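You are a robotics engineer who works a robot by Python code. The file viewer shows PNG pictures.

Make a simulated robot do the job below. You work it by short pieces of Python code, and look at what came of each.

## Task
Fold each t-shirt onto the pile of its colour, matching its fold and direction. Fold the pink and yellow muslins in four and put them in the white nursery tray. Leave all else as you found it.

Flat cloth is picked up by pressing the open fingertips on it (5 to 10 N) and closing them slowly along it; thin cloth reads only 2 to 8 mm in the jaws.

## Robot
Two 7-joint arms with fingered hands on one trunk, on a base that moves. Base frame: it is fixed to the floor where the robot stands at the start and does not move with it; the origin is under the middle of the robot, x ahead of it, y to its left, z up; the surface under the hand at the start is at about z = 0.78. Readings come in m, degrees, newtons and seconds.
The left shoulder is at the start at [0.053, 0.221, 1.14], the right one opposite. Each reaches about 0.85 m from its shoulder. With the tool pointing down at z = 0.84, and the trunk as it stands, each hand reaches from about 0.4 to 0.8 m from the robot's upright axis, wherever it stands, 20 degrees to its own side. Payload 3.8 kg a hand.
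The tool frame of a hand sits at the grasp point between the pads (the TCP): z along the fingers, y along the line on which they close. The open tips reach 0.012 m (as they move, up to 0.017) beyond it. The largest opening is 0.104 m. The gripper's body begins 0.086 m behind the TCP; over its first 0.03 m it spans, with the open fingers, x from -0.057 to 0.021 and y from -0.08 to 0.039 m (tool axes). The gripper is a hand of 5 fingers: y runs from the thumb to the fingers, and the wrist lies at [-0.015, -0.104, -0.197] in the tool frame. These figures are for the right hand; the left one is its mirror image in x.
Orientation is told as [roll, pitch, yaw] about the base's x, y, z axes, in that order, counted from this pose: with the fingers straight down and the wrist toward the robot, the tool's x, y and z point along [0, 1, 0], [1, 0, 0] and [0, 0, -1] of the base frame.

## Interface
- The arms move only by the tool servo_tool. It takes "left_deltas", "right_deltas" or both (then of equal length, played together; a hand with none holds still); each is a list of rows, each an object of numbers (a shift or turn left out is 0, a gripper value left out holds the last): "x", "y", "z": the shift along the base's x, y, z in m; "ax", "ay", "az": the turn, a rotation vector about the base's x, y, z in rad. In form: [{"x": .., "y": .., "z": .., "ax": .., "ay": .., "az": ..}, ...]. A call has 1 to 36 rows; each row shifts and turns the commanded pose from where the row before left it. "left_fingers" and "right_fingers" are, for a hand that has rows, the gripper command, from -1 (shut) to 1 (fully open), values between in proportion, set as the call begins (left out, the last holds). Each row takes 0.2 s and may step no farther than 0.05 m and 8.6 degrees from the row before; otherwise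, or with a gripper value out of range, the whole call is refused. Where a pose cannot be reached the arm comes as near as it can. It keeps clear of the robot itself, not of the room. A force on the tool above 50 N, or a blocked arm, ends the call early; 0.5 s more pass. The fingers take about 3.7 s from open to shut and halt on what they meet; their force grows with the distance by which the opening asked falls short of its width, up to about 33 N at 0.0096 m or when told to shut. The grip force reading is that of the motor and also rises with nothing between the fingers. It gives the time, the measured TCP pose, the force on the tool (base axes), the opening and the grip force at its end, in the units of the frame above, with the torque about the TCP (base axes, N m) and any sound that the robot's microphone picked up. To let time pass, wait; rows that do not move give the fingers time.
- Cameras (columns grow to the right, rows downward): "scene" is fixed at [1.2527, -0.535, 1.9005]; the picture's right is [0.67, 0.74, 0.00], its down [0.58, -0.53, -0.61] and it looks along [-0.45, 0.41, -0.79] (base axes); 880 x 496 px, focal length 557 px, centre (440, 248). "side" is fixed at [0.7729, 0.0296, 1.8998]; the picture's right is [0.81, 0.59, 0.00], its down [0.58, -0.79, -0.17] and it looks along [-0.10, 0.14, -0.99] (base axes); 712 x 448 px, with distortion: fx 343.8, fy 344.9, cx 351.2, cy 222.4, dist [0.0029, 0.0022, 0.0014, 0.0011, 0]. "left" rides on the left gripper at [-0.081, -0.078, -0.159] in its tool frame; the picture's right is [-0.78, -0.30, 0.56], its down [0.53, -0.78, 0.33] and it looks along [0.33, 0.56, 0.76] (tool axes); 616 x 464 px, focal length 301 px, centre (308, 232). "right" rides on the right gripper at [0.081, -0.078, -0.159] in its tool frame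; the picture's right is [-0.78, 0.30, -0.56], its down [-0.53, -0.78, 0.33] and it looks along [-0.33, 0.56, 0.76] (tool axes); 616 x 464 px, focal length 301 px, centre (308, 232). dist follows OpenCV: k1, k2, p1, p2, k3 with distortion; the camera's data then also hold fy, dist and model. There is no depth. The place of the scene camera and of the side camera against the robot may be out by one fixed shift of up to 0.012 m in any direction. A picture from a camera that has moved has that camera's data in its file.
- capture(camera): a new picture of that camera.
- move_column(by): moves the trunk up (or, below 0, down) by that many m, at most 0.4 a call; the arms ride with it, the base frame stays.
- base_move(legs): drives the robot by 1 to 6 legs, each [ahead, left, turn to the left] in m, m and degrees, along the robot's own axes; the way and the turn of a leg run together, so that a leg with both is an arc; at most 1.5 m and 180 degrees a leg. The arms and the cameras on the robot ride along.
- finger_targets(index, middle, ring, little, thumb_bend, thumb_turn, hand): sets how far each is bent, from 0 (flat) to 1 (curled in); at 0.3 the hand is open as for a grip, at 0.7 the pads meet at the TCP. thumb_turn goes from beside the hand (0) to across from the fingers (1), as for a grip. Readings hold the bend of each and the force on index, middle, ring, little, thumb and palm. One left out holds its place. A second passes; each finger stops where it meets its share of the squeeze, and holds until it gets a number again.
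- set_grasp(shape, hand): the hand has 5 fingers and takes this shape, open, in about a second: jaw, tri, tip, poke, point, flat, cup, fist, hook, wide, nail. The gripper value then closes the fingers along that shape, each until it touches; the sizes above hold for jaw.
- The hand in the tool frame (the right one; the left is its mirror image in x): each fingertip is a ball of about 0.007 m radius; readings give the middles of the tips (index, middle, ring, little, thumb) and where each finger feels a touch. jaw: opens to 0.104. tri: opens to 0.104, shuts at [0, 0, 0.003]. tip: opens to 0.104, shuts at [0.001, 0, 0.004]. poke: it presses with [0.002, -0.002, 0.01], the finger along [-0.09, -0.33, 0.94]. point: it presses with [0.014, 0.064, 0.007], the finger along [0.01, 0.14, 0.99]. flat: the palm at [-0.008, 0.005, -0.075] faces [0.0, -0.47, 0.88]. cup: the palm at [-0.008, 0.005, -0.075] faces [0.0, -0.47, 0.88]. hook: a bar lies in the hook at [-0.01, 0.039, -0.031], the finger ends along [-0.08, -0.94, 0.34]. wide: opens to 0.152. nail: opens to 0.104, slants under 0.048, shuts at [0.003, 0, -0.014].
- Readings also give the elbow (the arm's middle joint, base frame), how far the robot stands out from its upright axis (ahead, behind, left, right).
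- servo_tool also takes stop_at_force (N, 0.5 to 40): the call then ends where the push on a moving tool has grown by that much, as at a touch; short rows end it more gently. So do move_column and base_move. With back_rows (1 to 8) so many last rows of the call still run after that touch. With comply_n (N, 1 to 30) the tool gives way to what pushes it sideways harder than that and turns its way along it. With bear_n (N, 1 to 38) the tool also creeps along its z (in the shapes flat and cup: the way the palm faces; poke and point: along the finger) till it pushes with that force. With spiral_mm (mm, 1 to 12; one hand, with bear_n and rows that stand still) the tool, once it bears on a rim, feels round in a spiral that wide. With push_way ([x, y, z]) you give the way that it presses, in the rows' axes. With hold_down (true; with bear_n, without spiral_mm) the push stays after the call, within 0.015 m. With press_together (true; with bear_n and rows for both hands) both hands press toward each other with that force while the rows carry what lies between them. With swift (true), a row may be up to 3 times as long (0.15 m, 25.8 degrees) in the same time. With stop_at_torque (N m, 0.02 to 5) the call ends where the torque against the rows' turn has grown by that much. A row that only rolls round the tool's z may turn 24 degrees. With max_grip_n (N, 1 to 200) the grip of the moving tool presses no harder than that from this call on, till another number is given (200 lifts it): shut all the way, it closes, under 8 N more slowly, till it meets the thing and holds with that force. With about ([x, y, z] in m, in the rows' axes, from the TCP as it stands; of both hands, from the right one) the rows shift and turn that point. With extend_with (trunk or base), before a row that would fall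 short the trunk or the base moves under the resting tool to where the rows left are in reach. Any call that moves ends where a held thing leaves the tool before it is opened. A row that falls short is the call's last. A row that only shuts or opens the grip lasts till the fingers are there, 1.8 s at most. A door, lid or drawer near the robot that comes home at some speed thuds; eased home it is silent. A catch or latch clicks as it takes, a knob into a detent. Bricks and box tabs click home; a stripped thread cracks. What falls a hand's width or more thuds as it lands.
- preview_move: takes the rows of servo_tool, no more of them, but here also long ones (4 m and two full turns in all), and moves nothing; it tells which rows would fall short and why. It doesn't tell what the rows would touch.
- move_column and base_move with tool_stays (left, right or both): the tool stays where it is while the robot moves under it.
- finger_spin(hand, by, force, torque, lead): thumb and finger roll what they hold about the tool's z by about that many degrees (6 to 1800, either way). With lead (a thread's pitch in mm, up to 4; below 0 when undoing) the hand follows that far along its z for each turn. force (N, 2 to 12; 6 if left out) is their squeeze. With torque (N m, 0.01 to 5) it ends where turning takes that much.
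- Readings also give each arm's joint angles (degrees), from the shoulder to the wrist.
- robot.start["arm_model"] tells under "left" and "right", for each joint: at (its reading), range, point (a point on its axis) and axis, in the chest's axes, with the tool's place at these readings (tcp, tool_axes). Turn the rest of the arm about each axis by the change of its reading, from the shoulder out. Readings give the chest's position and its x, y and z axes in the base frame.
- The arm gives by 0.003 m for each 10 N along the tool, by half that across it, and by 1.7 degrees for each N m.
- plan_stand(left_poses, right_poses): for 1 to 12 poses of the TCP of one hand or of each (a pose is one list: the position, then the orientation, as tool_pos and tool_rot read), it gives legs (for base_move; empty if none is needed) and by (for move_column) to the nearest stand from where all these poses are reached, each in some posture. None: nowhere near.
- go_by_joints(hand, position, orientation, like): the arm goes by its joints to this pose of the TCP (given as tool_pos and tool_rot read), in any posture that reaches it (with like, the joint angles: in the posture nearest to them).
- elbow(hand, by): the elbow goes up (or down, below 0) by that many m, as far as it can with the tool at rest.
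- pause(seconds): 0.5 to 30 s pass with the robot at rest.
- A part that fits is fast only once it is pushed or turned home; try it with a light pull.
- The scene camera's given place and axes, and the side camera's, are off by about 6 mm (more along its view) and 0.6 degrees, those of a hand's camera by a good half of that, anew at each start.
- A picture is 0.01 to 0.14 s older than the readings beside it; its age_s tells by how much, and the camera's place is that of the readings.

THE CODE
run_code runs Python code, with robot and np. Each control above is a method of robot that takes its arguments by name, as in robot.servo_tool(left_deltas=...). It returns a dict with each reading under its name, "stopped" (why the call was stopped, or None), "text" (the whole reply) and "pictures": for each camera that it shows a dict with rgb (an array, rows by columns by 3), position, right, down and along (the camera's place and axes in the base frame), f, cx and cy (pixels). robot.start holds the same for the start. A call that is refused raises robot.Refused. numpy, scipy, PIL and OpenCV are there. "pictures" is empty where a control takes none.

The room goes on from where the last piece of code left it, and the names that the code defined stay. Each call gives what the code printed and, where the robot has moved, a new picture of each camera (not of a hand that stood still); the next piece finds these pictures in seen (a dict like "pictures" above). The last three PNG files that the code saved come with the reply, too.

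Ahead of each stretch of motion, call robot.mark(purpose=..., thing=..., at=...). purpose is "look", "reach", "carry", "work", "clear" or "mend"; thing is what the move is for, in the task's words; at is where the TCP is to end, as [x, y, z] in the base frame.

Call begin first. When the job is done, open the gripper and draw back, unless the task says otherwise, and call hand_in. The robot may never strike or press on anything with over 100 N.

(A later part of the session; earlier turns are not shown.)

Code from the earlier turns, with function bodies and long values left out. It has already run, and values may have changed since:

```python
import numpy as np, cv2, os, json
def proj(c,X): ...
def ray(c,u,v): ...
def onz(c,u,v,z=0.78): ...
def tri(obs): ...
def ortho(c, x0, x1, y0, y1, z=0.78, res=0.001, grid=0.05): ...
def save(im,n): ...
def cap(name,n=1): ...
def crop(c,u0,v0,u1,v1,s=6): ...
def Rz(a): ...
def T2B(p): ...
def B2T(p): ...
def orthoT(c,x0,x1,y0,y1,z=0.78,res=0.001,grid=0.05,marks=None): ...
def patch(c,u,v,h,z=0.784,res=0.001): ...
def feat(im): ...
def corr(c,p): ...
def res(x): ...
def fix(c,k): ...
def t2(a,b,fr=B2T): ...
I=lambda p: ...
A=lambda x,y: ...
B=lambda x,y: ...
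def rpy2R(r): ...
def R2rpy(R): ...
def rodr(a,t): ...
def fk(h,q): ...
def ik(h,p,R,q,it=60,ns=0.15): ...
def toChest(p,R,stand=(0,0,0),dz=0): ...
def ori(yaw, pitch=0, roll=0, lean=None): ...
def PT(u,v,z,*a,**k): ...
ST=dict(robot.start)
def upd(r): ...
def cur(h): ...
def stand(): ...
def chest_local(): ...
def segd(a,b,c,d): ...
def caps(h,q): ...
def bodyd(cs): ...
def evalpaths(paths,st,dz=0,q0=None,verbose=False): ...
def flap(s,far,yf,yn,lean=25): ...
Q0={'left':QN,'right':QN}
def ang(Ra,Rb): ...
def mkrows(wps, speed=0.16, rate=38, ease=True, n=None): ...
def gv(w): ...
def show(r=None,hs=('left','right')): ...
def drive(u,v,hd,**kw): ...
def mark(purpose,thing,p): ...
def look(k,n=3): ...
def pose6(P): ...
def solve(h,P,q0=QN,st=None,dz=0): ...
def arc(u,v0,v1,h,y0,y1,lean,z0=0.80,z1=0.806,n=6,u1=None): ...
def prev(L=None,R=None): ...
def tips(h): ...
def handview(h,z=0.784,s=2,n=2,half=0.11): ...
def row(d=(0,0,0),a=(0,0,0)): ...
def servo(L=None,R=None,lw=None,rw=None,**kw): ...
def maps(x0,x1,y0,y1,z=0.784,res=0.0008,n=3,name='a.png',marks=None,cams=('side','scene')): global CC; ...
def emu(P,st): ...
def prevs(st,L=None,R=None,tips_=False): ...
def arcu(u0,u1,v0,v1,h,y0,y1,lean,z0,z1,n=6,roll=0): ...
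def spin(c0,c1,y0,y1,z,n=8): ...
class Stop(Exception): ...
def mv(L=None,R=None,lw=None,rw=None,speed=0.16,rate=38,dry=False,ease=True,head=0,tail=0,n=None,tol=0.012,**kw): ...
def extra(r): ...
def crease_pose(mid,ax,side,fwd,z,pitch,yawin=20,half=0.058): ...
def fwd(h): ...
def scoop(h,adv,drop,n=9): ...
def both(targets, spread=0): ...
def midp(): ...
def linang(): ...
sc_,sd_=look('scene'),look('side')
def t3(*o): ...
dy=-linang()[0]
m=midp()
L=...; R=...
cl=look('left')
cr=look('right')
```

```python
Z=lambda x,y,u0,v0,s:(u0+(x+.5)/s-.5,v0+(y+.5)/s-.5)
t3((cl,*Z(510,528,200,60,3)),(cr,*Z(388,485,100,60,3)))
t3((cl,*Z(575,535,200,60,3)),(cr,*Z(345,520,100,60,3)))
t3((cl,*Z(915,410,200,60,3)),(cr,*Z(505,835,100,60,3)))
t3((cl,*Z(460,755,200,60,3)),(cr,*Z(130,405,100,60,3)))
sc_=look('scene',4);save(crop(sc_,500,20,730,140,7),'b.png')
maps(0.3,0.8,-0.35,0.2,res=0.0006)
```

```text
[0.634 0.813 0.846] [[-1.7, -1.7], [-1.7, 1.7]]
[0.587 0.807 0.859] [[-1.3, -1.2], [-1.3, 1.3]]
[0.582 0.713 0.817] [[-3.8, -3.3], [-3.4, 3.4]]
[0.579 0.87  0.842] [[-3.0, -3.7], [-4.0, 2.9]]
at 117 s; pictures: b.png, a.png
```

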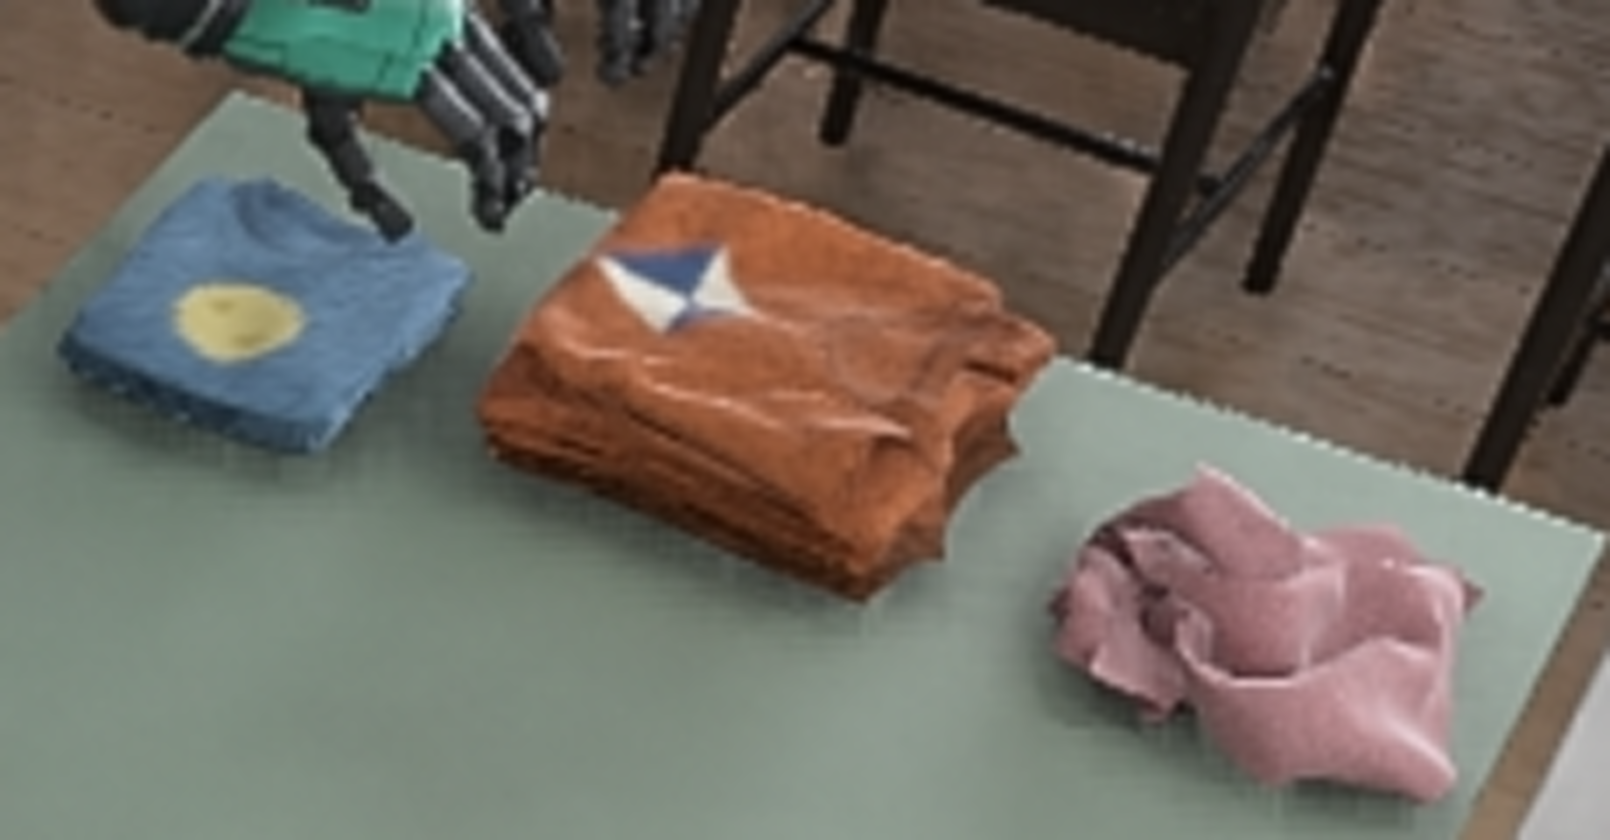

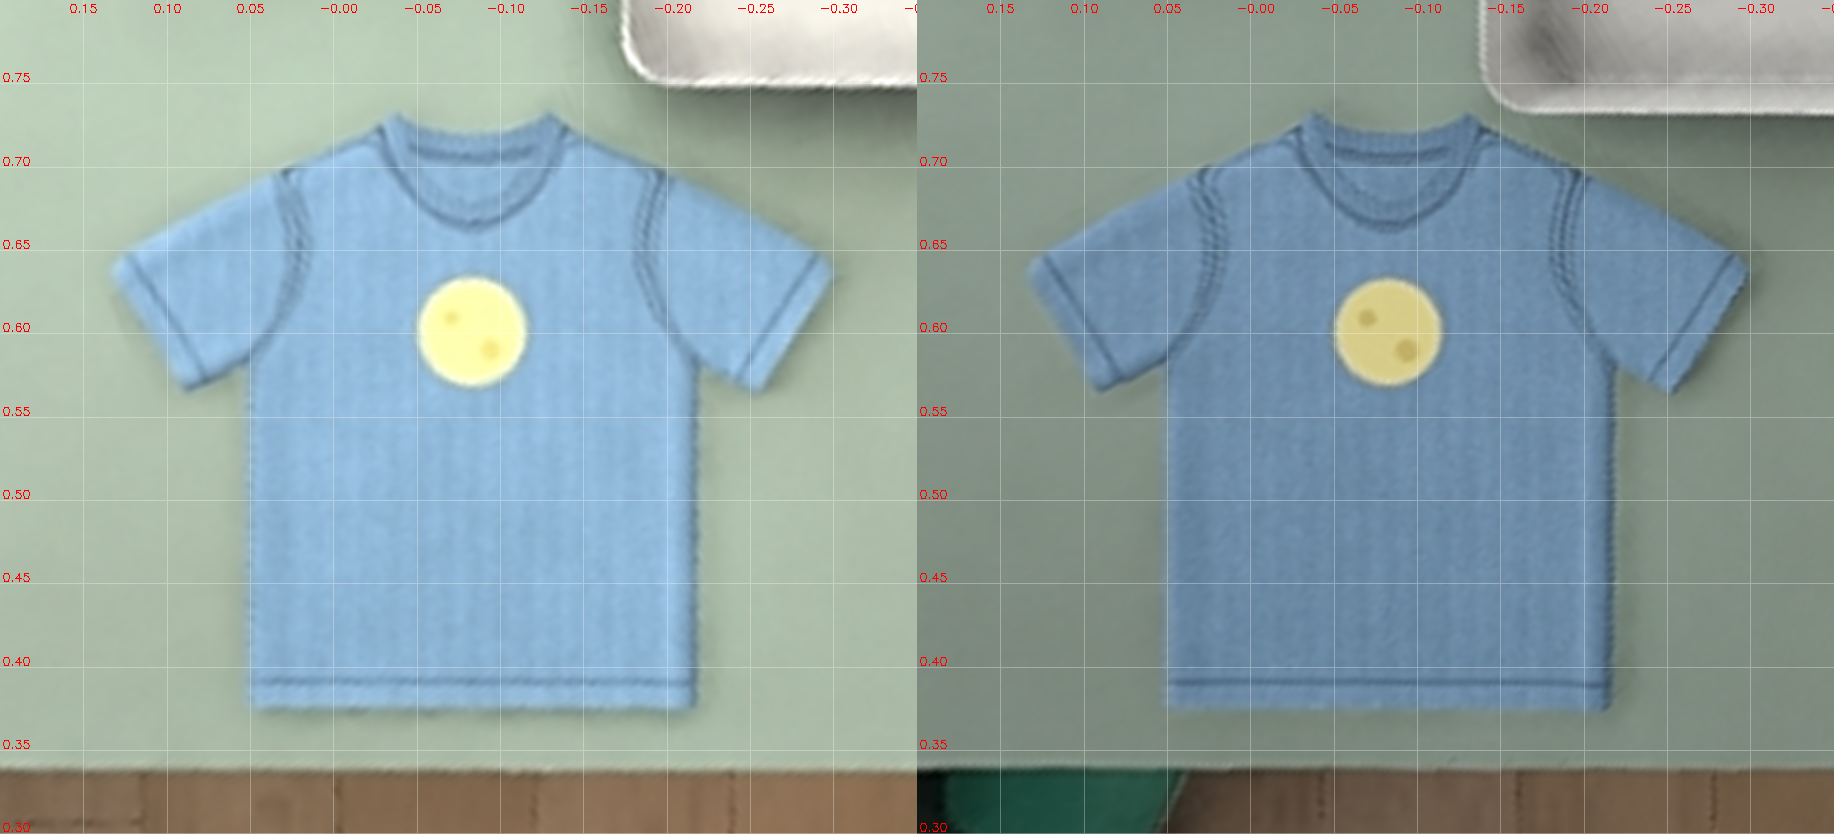

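```python
def patpose(s,u,z): return PT(u,0.803+s*0.056,z,-s*24,pitch=10)
L=[patpose(1,0.575,0.89),patpose(1,0.581,0.865),patpose(1,0.581,0.840)];R=[patpose(-1,0.575,0.893),patpose(-1,0.581,0.868),patpose(-1,0.581,0.843)]
mark('work','orange t-shirt',L[-1])
r=mv(L,R,speed=0.07)
L=[patpose(1,0.579,0.875),PT(0.55,0.87,0.915,-22,pitch=8)];R=[patpose(-1,0.579,0.878),PT(0.55,0.70,0.915,22,pitch=8)]
mark('clear','orange t-shirt',L[-1])
r=mv(L,R,speed=0.12)
cl=look('left');cr=look('right')
save(np.hstack([crop(cl,200,60,520,400,3),crop(cr,100,60,420,400,3)]),'b.png')
sc_=look('scene',4);save(crop(sc_,500,20,730,140,7),'a.png')
```

```text
t 118.8 stopped: None
  left [0.5804 0.8592 0.8407] [ -0.1 -10.  -24.1] w 0.0308 F [-0.9, 0.1, 1.1] ff [0.0, 0.0, 0.1, 0.0, 0.0, 0.1] q [47, 36, -44, 98, 38, -58, 19]
  right [0.5809 0.7472 0.8443] [ -0.1 -10.1  24.2] w 0.0319 F [-0.5, 0.3, 3.4] ff [0.1, 0.1, 0.1, 0.0, 0.0, 0.0] q [50, 18, -48, 92, 23, -65, 26]
t 120.5 stopped: None
  left [0.5511 0.8701 0.9141] [ -0.   -8.1 -21.8] w 0.0319 F [-0.2, 0.0, -0.4] ff [0.0, 0.1, 0.1, 0.1, 0.0, 0.0] q [52, 41, -41, 109, 42, -71, 25]
  right [0.5499 0.6992 0.9136] [ 0. -8. 22.] w 0.0308 F [0.1, 0.2, -0.2] ff [0.0, 0.0, 0.1, 0.0, 0.0, 0.0] q [52, 26, -42, 106, 30, -78, 28]
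at 120 s; pictures: scene, right, left, side, b.png, a.png
```

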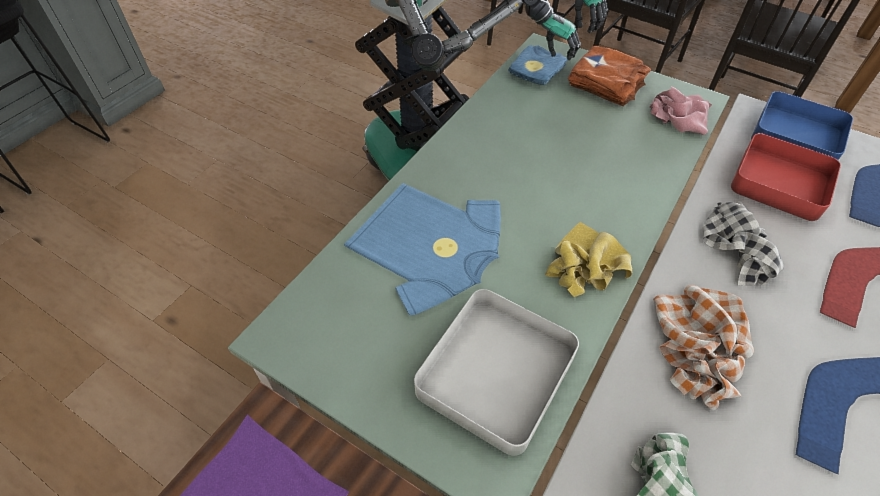

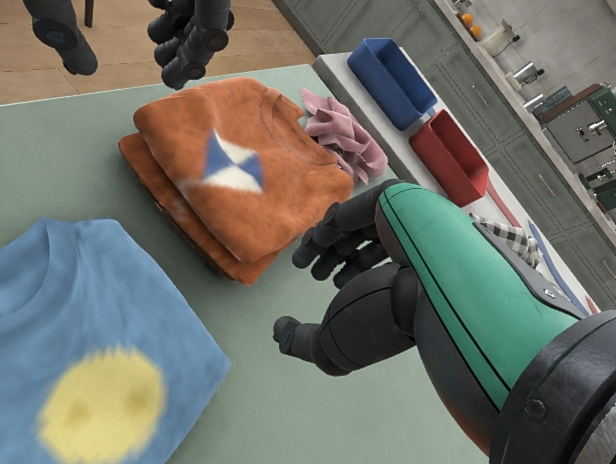

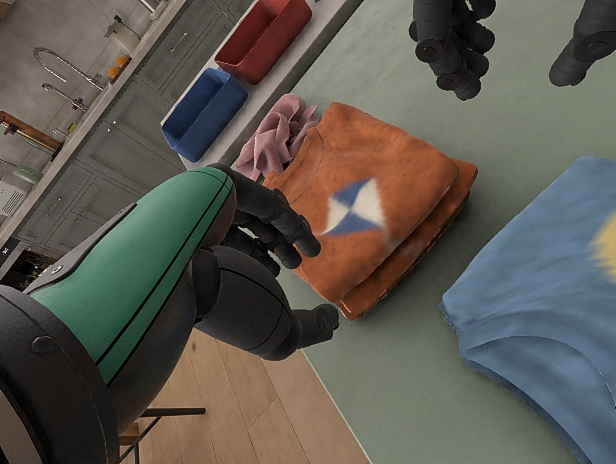

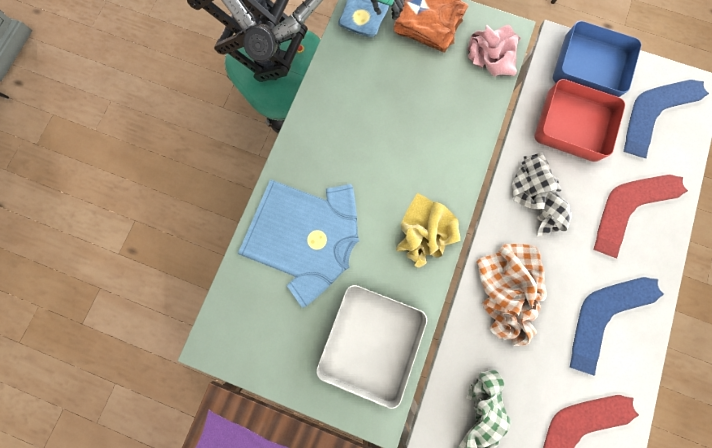

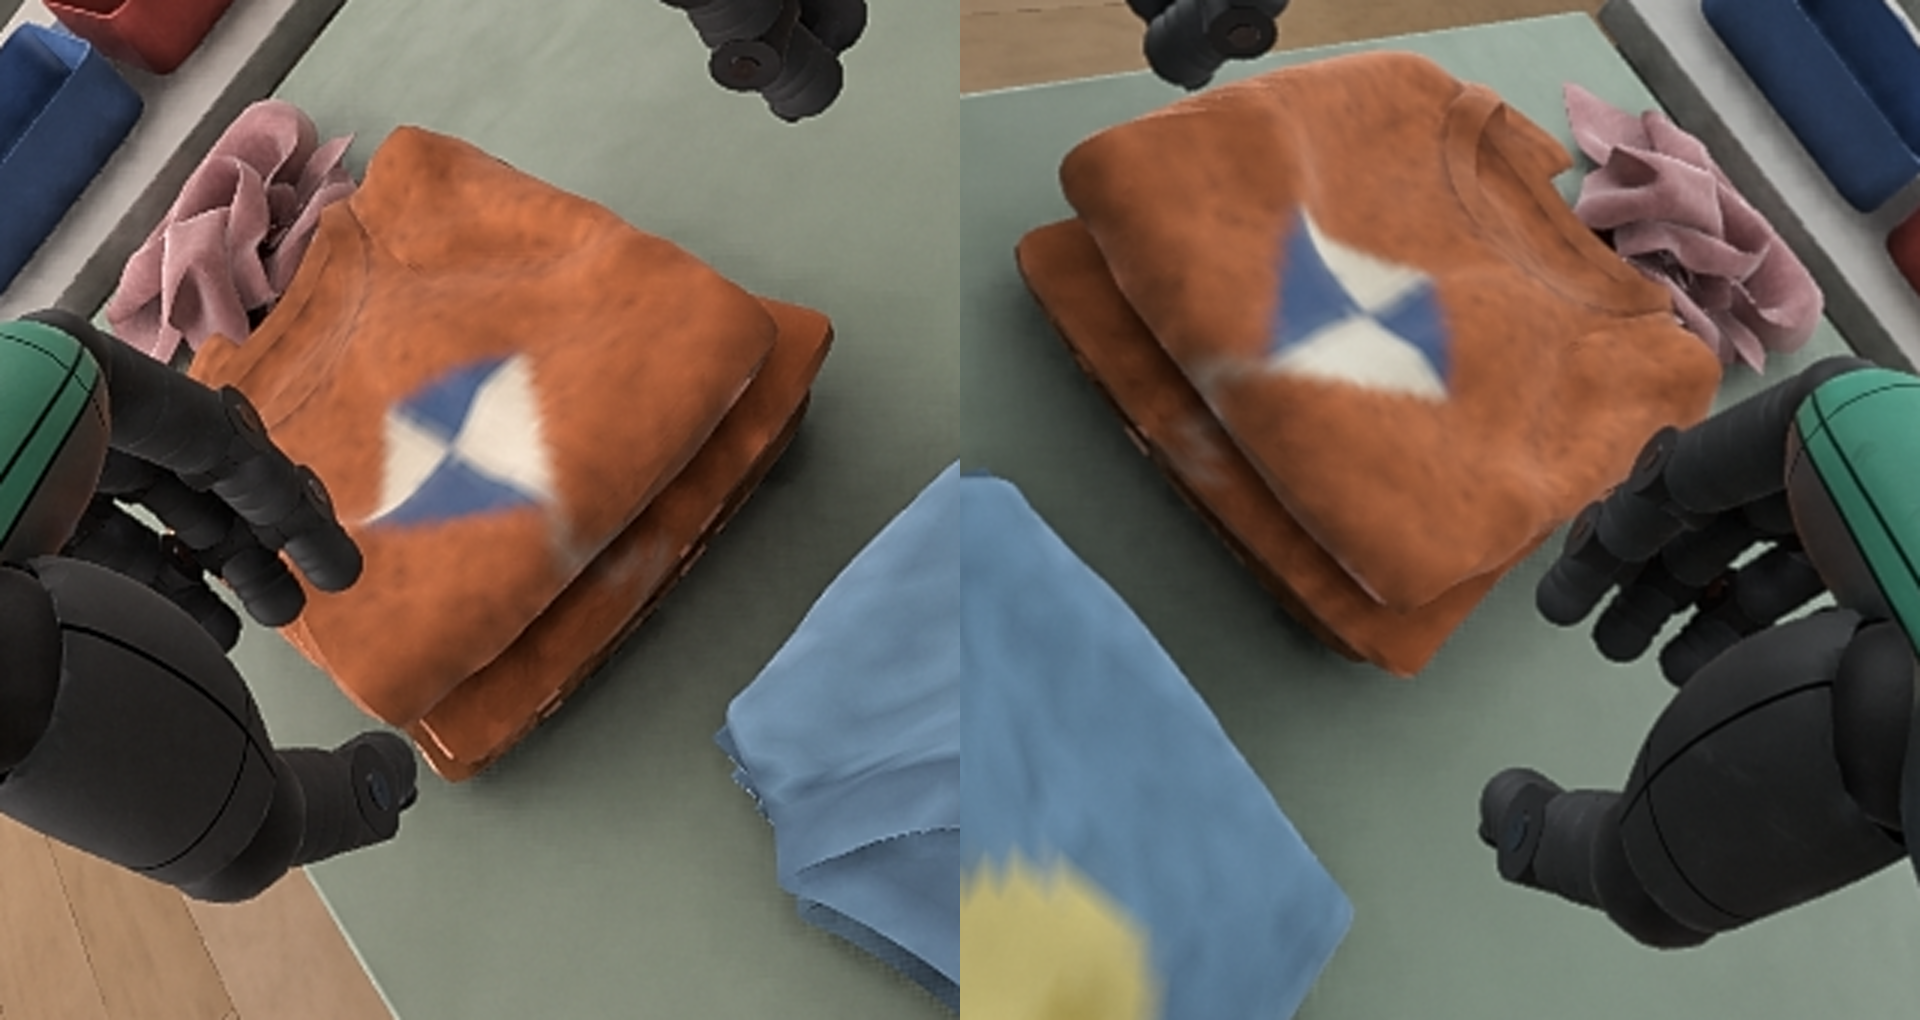

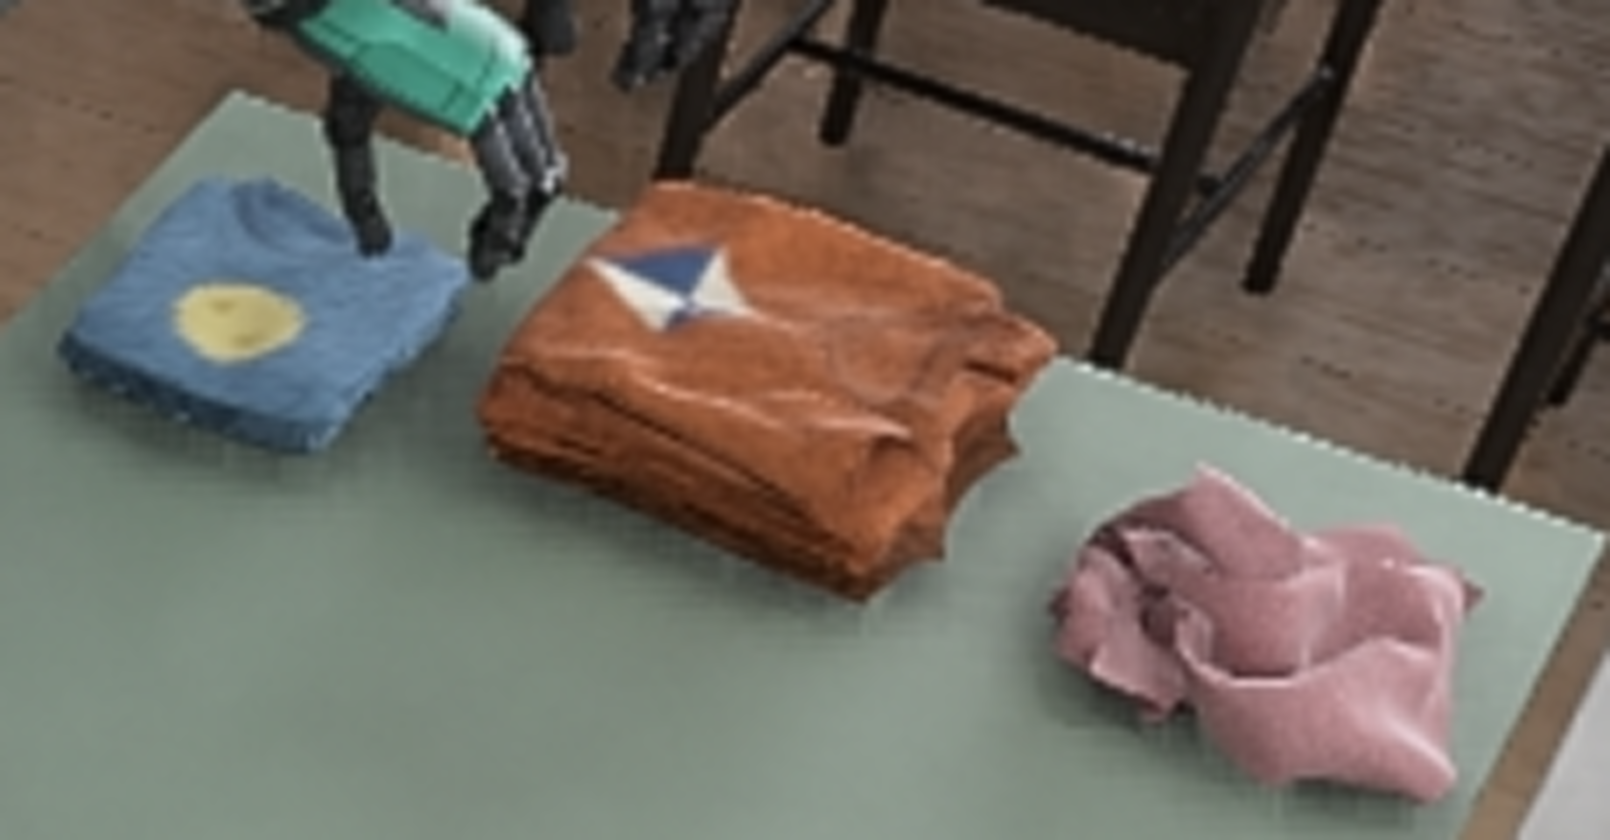

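```python
PINK0={'left':cl,'right':cr}
st1=(0.03,-0.07,-15);st2=(0.05,0.27,-15)
Lg=[PT(0.623,-0.261,0.85,-72),PT(0.623,-0.261,0.795,-72)];Rg=[PT(0.394,-0.19,0.85,82),PT(0.394,-0.19,0.797,82)]
Lu=[PT(0.625,-0.22,0.90,-74),PT(0.64,-0.16,1.05,-76),PT(0.66,-0.13,1.215,-76)];Ru=[PT(0.397,-0.165,0.86,82),PT(0.41,-0.15,1.0,82),PT(0.42,-0.13,1.17,82)]
prevs(st1,Lg+Lu,Rg+Ru)
Ld=[PT(0.68,0.20,1.215,-76),PT(0.68,0.33,1.06,-76),PT(0.68,0.47,0.90,-78),PT(0.68,0.40,0.88,-76),PT(0.68,0.33,0.805,-74)];Rd=[PT(0.44,0.20,1.17,82),PT(0.445,0.32,1.0,82),PT(0.45,0.44,0.83,82),PT(0.45,0.425,0.82,82),PT(0.45,0.41,0.805,82)]
prevs(st2,Ld,Rd)
print({k:float(x) for k,x in evalpaths({'left':Lg+Lu,'right':Rg+Ru},st1,0,Q0,verbose=True).items()})
```

```text
(0.03, -0.07, -15) every row is in reach
(0.05, 0.27, -15) every row is in reach
left [ 0.623 -0.261  0.85 ] [ 68.  11. -53.  64.  61. -65. -19.] 0.0
left [ 0.623 -0.261  0.795] [ 65.  10. -55.  59.  61. -59. -23.] 0.0
left [ 0.625 -0.22   0.9  ] [ 71.  19. -52.  73.  67. -71. -20.] 0.0
left [ 0.64 -0.16  1.05] [ 86.  24. -48.  72.  79. -85. -22.] 0.0
left [ 0.66  -0.13   1.215] [112.  15. -50.  41.  85. -97. -31.] 0.0
right [ 0.394 -0.19   0.85 ] [ 51.  40. -54. 115.  81. -75. -36.] 0.0
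right [ 0.394 -0.19   0.797] [ 48.  40. -58. 112.  78. -70. -41.] 0.0
right [ 0.397 -0.165  0.86 ] [ 56.  37. -58. 115.  80. -74. -32.] 0.0
right [ 0.41 -0.15  1.  ] [ 74.  30. -54. 113.  92. -84. -21.] 0.0
right [ 0.42 -0.13  1.17] [ 99.  20. -51.  95. 106. -93. -15.] 0.0
{'mg': 18.0, 'er': 0.0, 'body': 0.106, 'arms': 0.063, 'elb': 0.96}
at 120 s; pictures: scene, side
```

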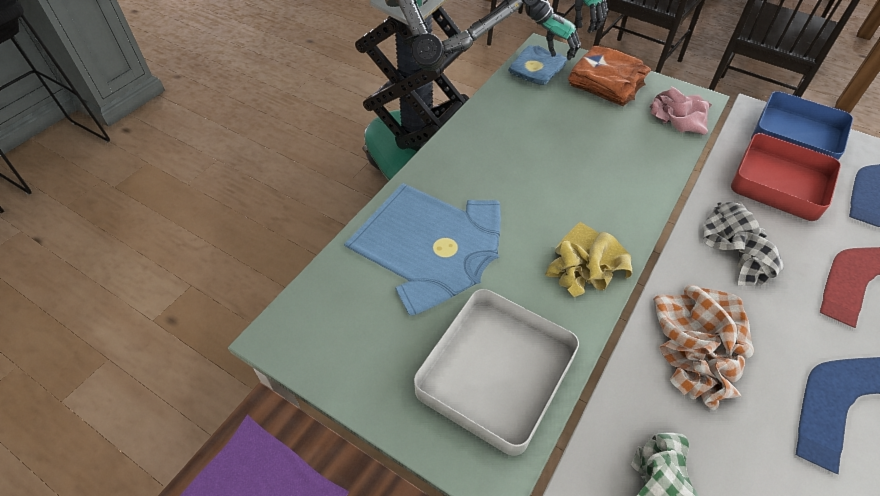

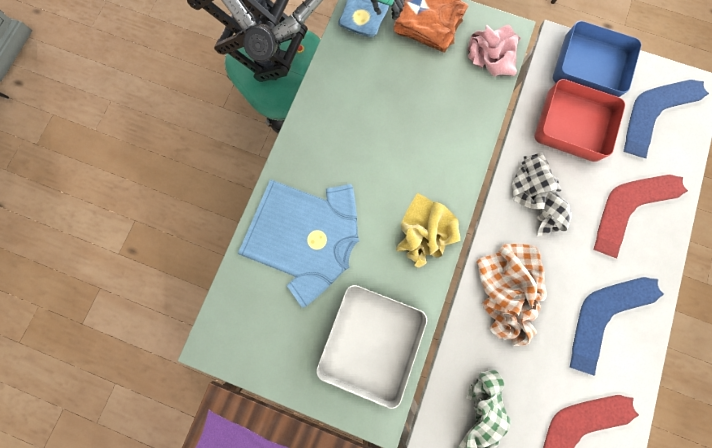

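```python
mark('reach','blue t-shirt',[0.623,-0.261,0.795])
r=drive(*st1)
L=[PT(0.625,-0.14,0.90,-50,pitch=4),PT(0.623,-0.255,0.85,-71),PT(0.623,-0.261,0.812,-72)]
R=[PT(0.46,-0.23,0.895,42,pitch=4),PT(0.395,-0.192,0.85,80),PT(0.394,-0.19,0.814,82)]
r=mv(L,R,lw=0.032,rw=0.032,speed=0.17,rate=40)
cl,a=handview('left');cr,b=handview('right')
save(np.hstack([a[300:850,300:1100],b[300:850,130:930]]),'b.png')
```

```text
stand [  0.035  -0.074 -13.95 ]
t 124.7 stopped: None
  left [ 0.6219 -0.091   0.9143] [  0.1  -8.  -36.2] w 0.0319 F [-0.6, 0.0, -0.3] ff [0.0, 0.0, 0.0, 0.0, 0.0, 0.0] q [52, 41, -41, 109, 42, -71, 25]
  right [ 0.5794 -0.2559  0.9135] [ 0.1 -8.   7.7] w 0.0308 F [-0.2, -0.4, 0.1] ff [0.1, 0.1, 0.1, 0.0, 0.0, 0.0] q [52, 26, -42, 106, 30, -78, 28]
t 127.6 stopped: None
  left [ 0.6229 -0.2593  0.8121] [ -0.1   0.  -71.6] w 0.0314 F [0.0, 0.0, -0.1] ff [0.1, 0.1, 0.0, 0.0, 0.0, 0.0] q [64, 10, -53, 63, 59, -62, -21]
  right [ 0.3943 -0.1878  0.8137] [-0.1 -0.1 81.8] w 0.0308 F [-0.2, 0.2, 0.3] ff [0.1, 0.0, 0.1, 0.1, 0.0, 0.0] q [41, 38, -49, 116, 74, -76, -40]
at 128 s; pictures: scene, right, left, side, b.png
```

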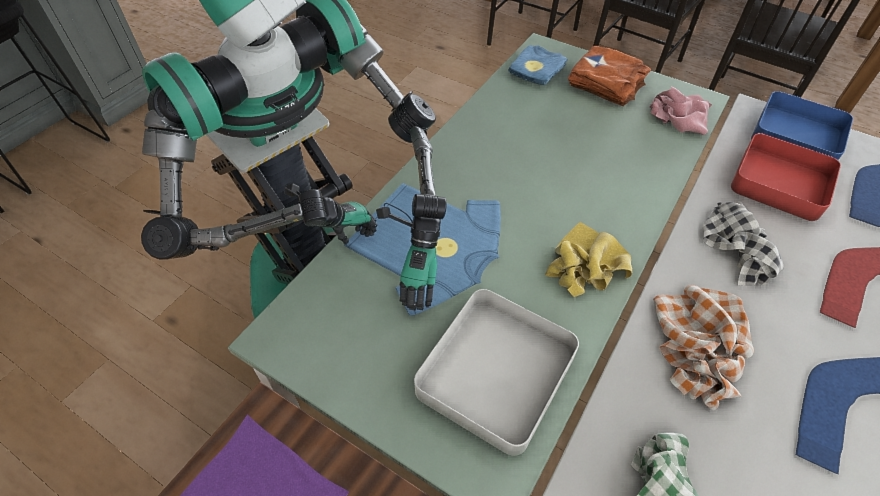

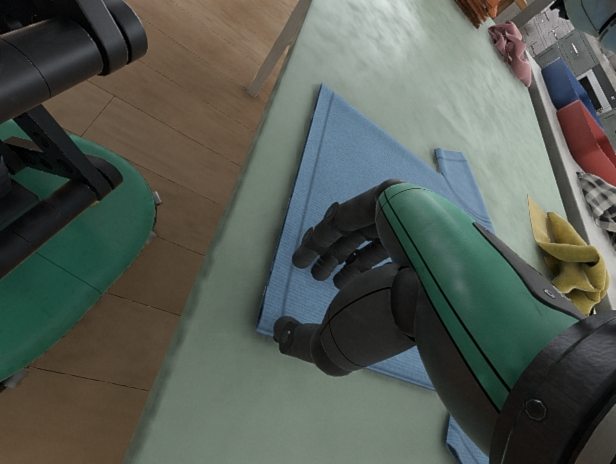

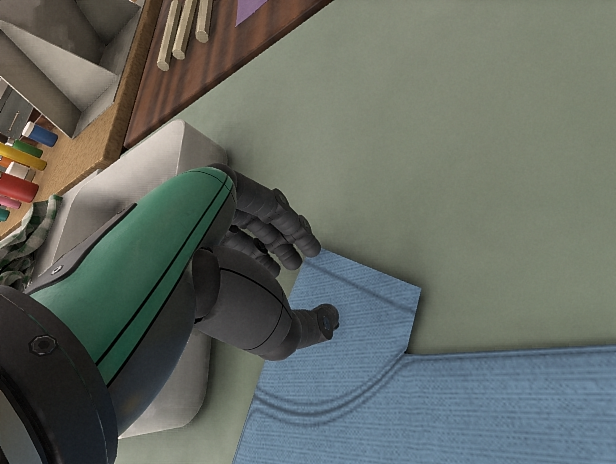

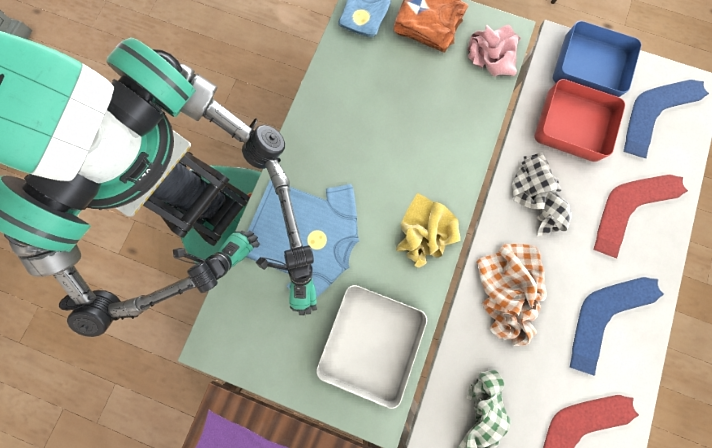

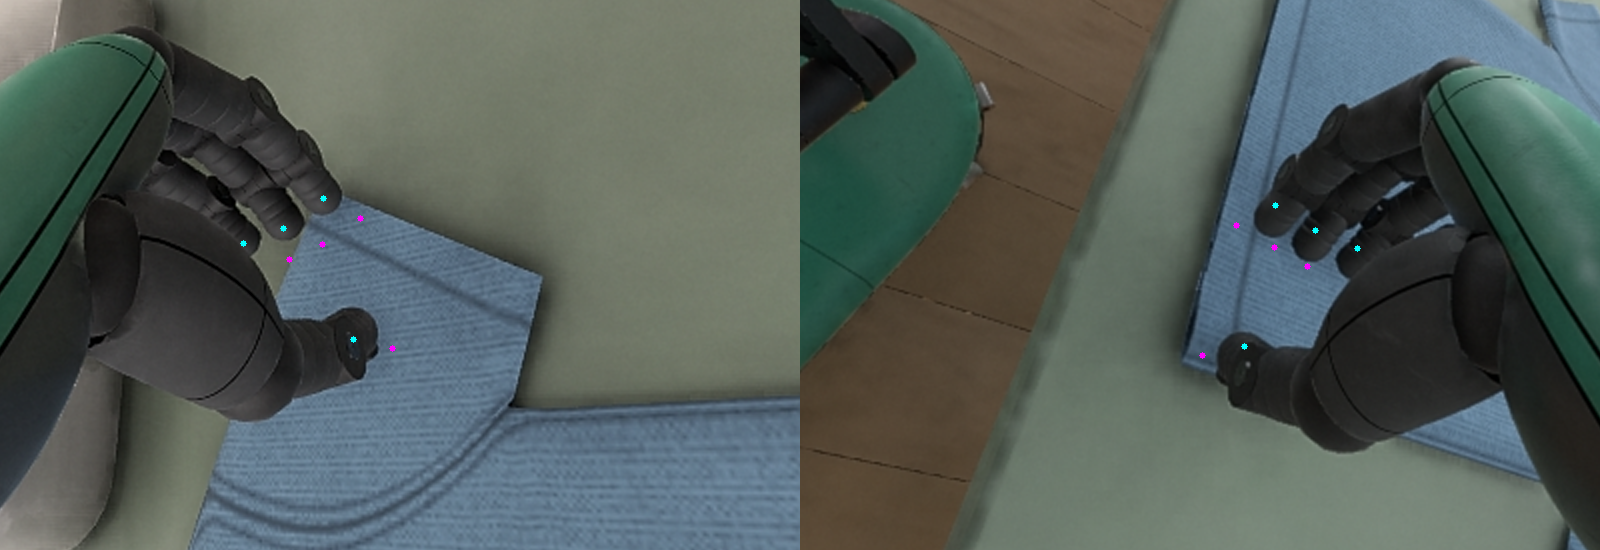

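```python
def pinch(L=None,R=None,f=6.5,n=5):
    # L,R: (shift on the way down, +1 to keep the fingers still / -1 to keep the thumb still)
    dn={};cl_={}
    for h,x in(('left',L),('right',R)):
        if x is None: continue
        d=np.array(x[0],float);dn[h]=[row(d*0.65),row(d*0.35),row(),row()]
    r=servo(dn.get('left'),dn.get('right'),bear_n=f)
    for h,x in(('left',L),('right',R)):
        if x is None: continue
        w=ST[h+'_grip_width'];k=max(3,int(round(w/0.0065)));n=max(n,k)
        cl_[h]=(x[1]*fwd(h)*w/2/k,k)
    rows={h:[row(d)]*k+[row()]*(n+2-k) for h,(d,k) in cl_.items()}
    return servo(rows.get('left'),rows.get('right'),lw=0 if L is not None else None,rw=0 if R is not None else None,bear_n=f)
mark('reach','blue t-shirt',[0.618,-0.245,0.794])
r=pinch(((0,0,-0.013),-1),((0.004,0,-0.013),1))
cl=look('left');cr=look('right')
save(np.hstack([crop(cl,260,200,460,380,4),crop(cr,230,220,430,400,4)]),'b.png')
```

```text
t 128.9 stopped: None
  left [ 0.6235 -0.2599  0.7926] [  0.   -0.2 -72.1] w 0.0319 F [0.0, 0.9, 7.0] ff [0.0, 0.0, 0.0, 0.0, 0.0, 0.1] q [63, 9, -53, 60, 59, -60, -24]
  right [ 0.3981 -0.1872  0.7971] [-0.3 -0.4 82.3] w 0.0314 F [-0.6, -0.6, 6.4] ff [0.0, 0.0, 0.0, 0.1, 0.0, 0.0] q [40, 37, -50, 113, 74, -74, -43]
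t 130.8 stopped: None
  left [ 0.6185 -0.2449  0.7926] [  0.   -0.3 -72.2] w 0.0 F [-0.1, 0.0, 6.5] ff [0.1, 0.0, 0.0, 0.1, 0.0, 0.0] q [61, 12, -53, 65, 59, -61, -23]
  right [ 0.4003 -0.1711  0.7978] [-0.3 -0.3 82.2] w 0.0 F [0.6, -0.5, 6.8] ff [0.0, 0.0, 0.0, 0.0, 0.1, 0.1] q [41, 35, -51, 112, 72, -74, -41]
at 132 s; pictures: scene, right, left, side, b.png
```

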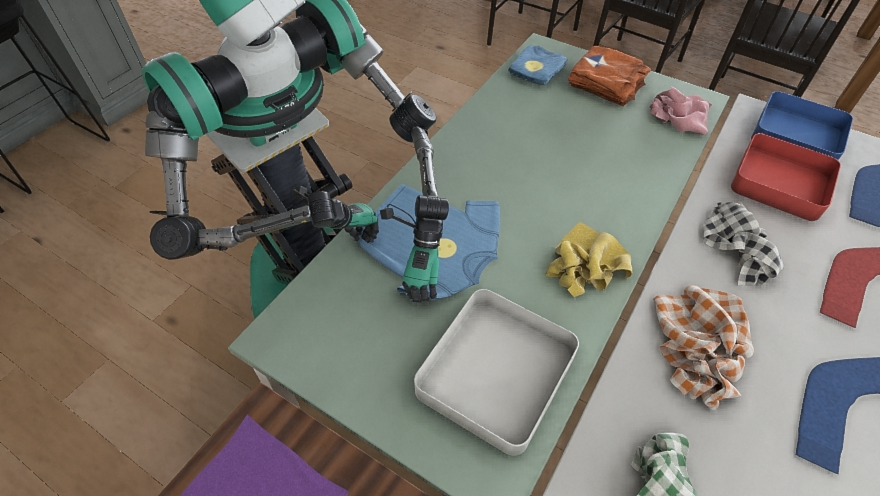

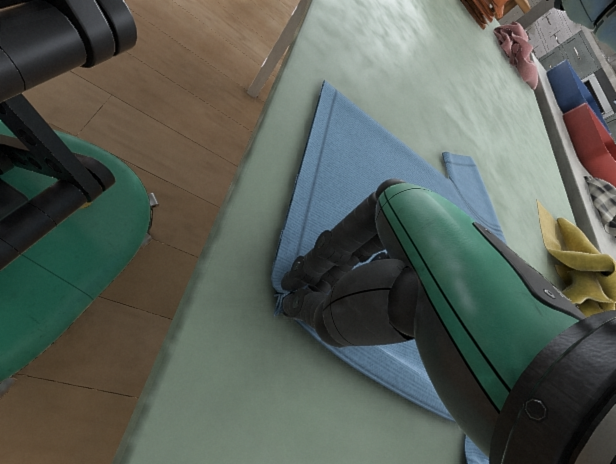

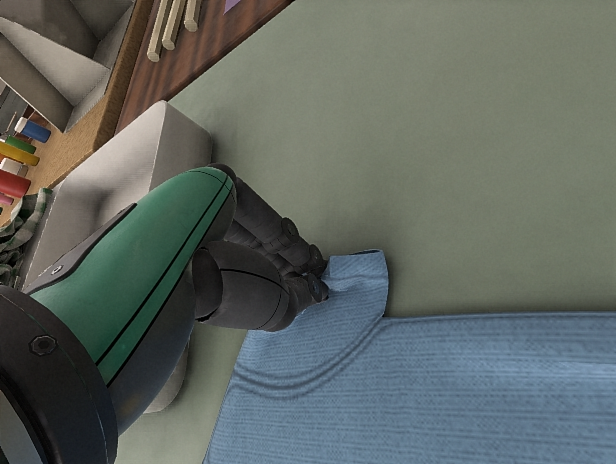

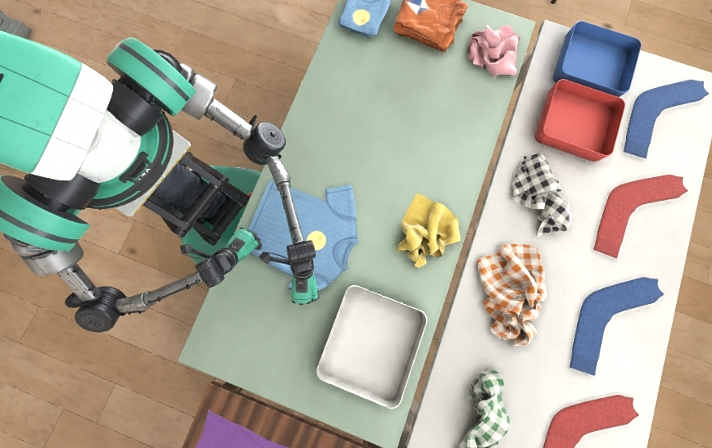

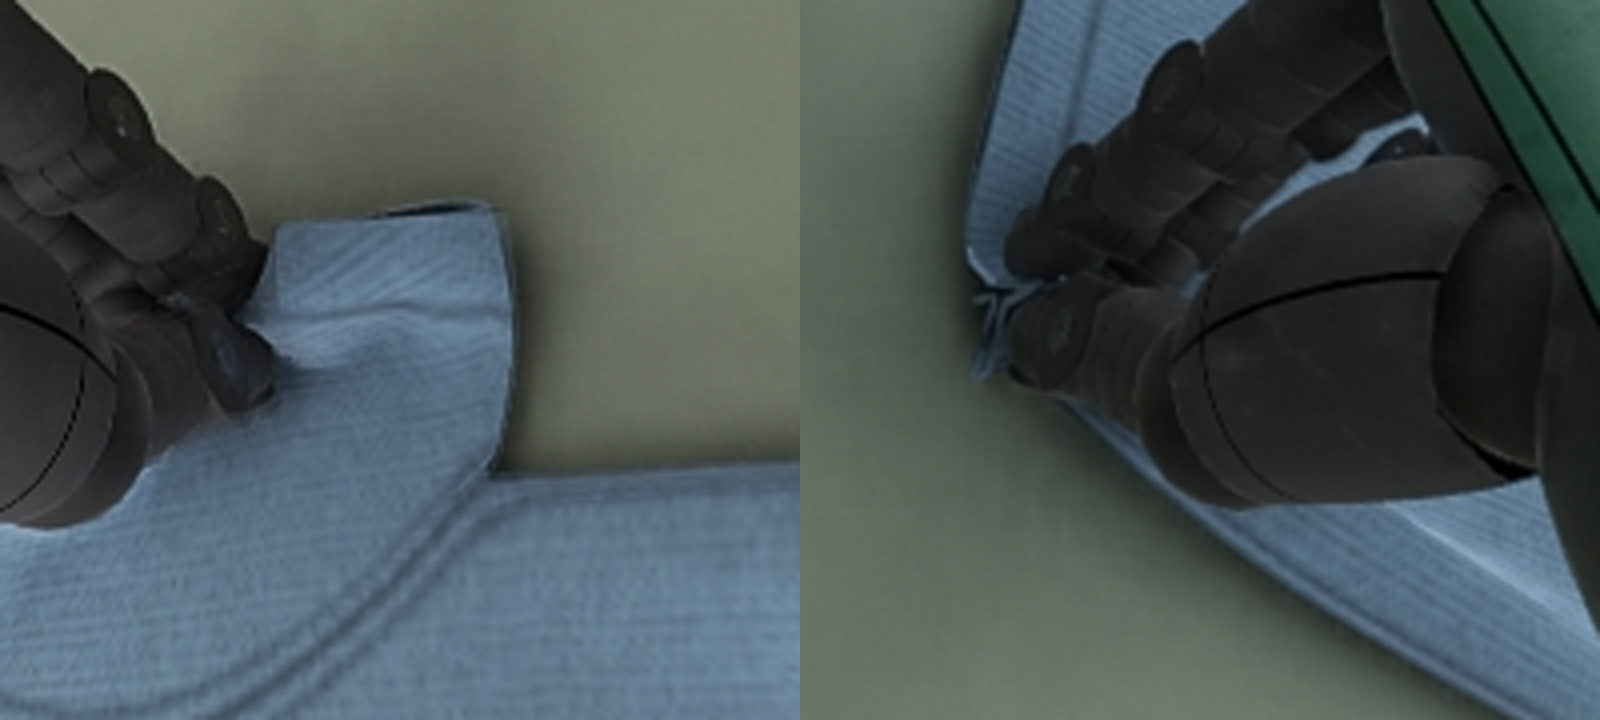

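```python
def pairdist(L,R): return [round(float(np.linalg.norm(a[0]-b[0])),4) for a,b in zip(L,R)]
L=[PT(0.620,-0.228,0.845,-73),PT(0.628,-0.17,0.93,-76),PT(0.645,-0.135,1.07,-79),PT(0.662,-0.12,1.195,-80)]
R=[PT(0.401,-0.163,0.825,83),PT(0.405,-0.14,0.885,85),PT(0.42,-0.125,1.025,87),PT(0.436,-0.12,1.15,88)]
print(pairdist(L,R))
mark('work','blue t-shirt',L[-1])
r=mv(L,R,speed=0.14)
sc_,sd_=look('scene'),look('side')
save(np.hstack([crop(sc_,330,80,550,320,4),crop(sd_,200,130,420,370,4)]),'a.png')
```

```text
[0.2293, 0.2295, 0.2297, 0.2304]
t 136.1 stopped: None
  left [ 0.6622 -0.1197  1.1906] [  0.1   0.3 -80. ] w 0.0 F [-0.2, -0.1, -0.2] ff [0.0, 0.0, 0.1, 0.0, 0.1, 0.0] q [104, 15, -39, 47, 78, -101, -34]
  right [ 0.4367 -0.1228  1.1462] [ 0.1  0.2 87.8] w 0.0 F [0.4, 0.3, -0.1] ff [0.0, 0.1, 0.0, 0.0, 0.0, 0.0] q [90, 14, -44, 94, 100, -100, -20]
at 137 s; pictures: scene, right, left, side, a.png
```

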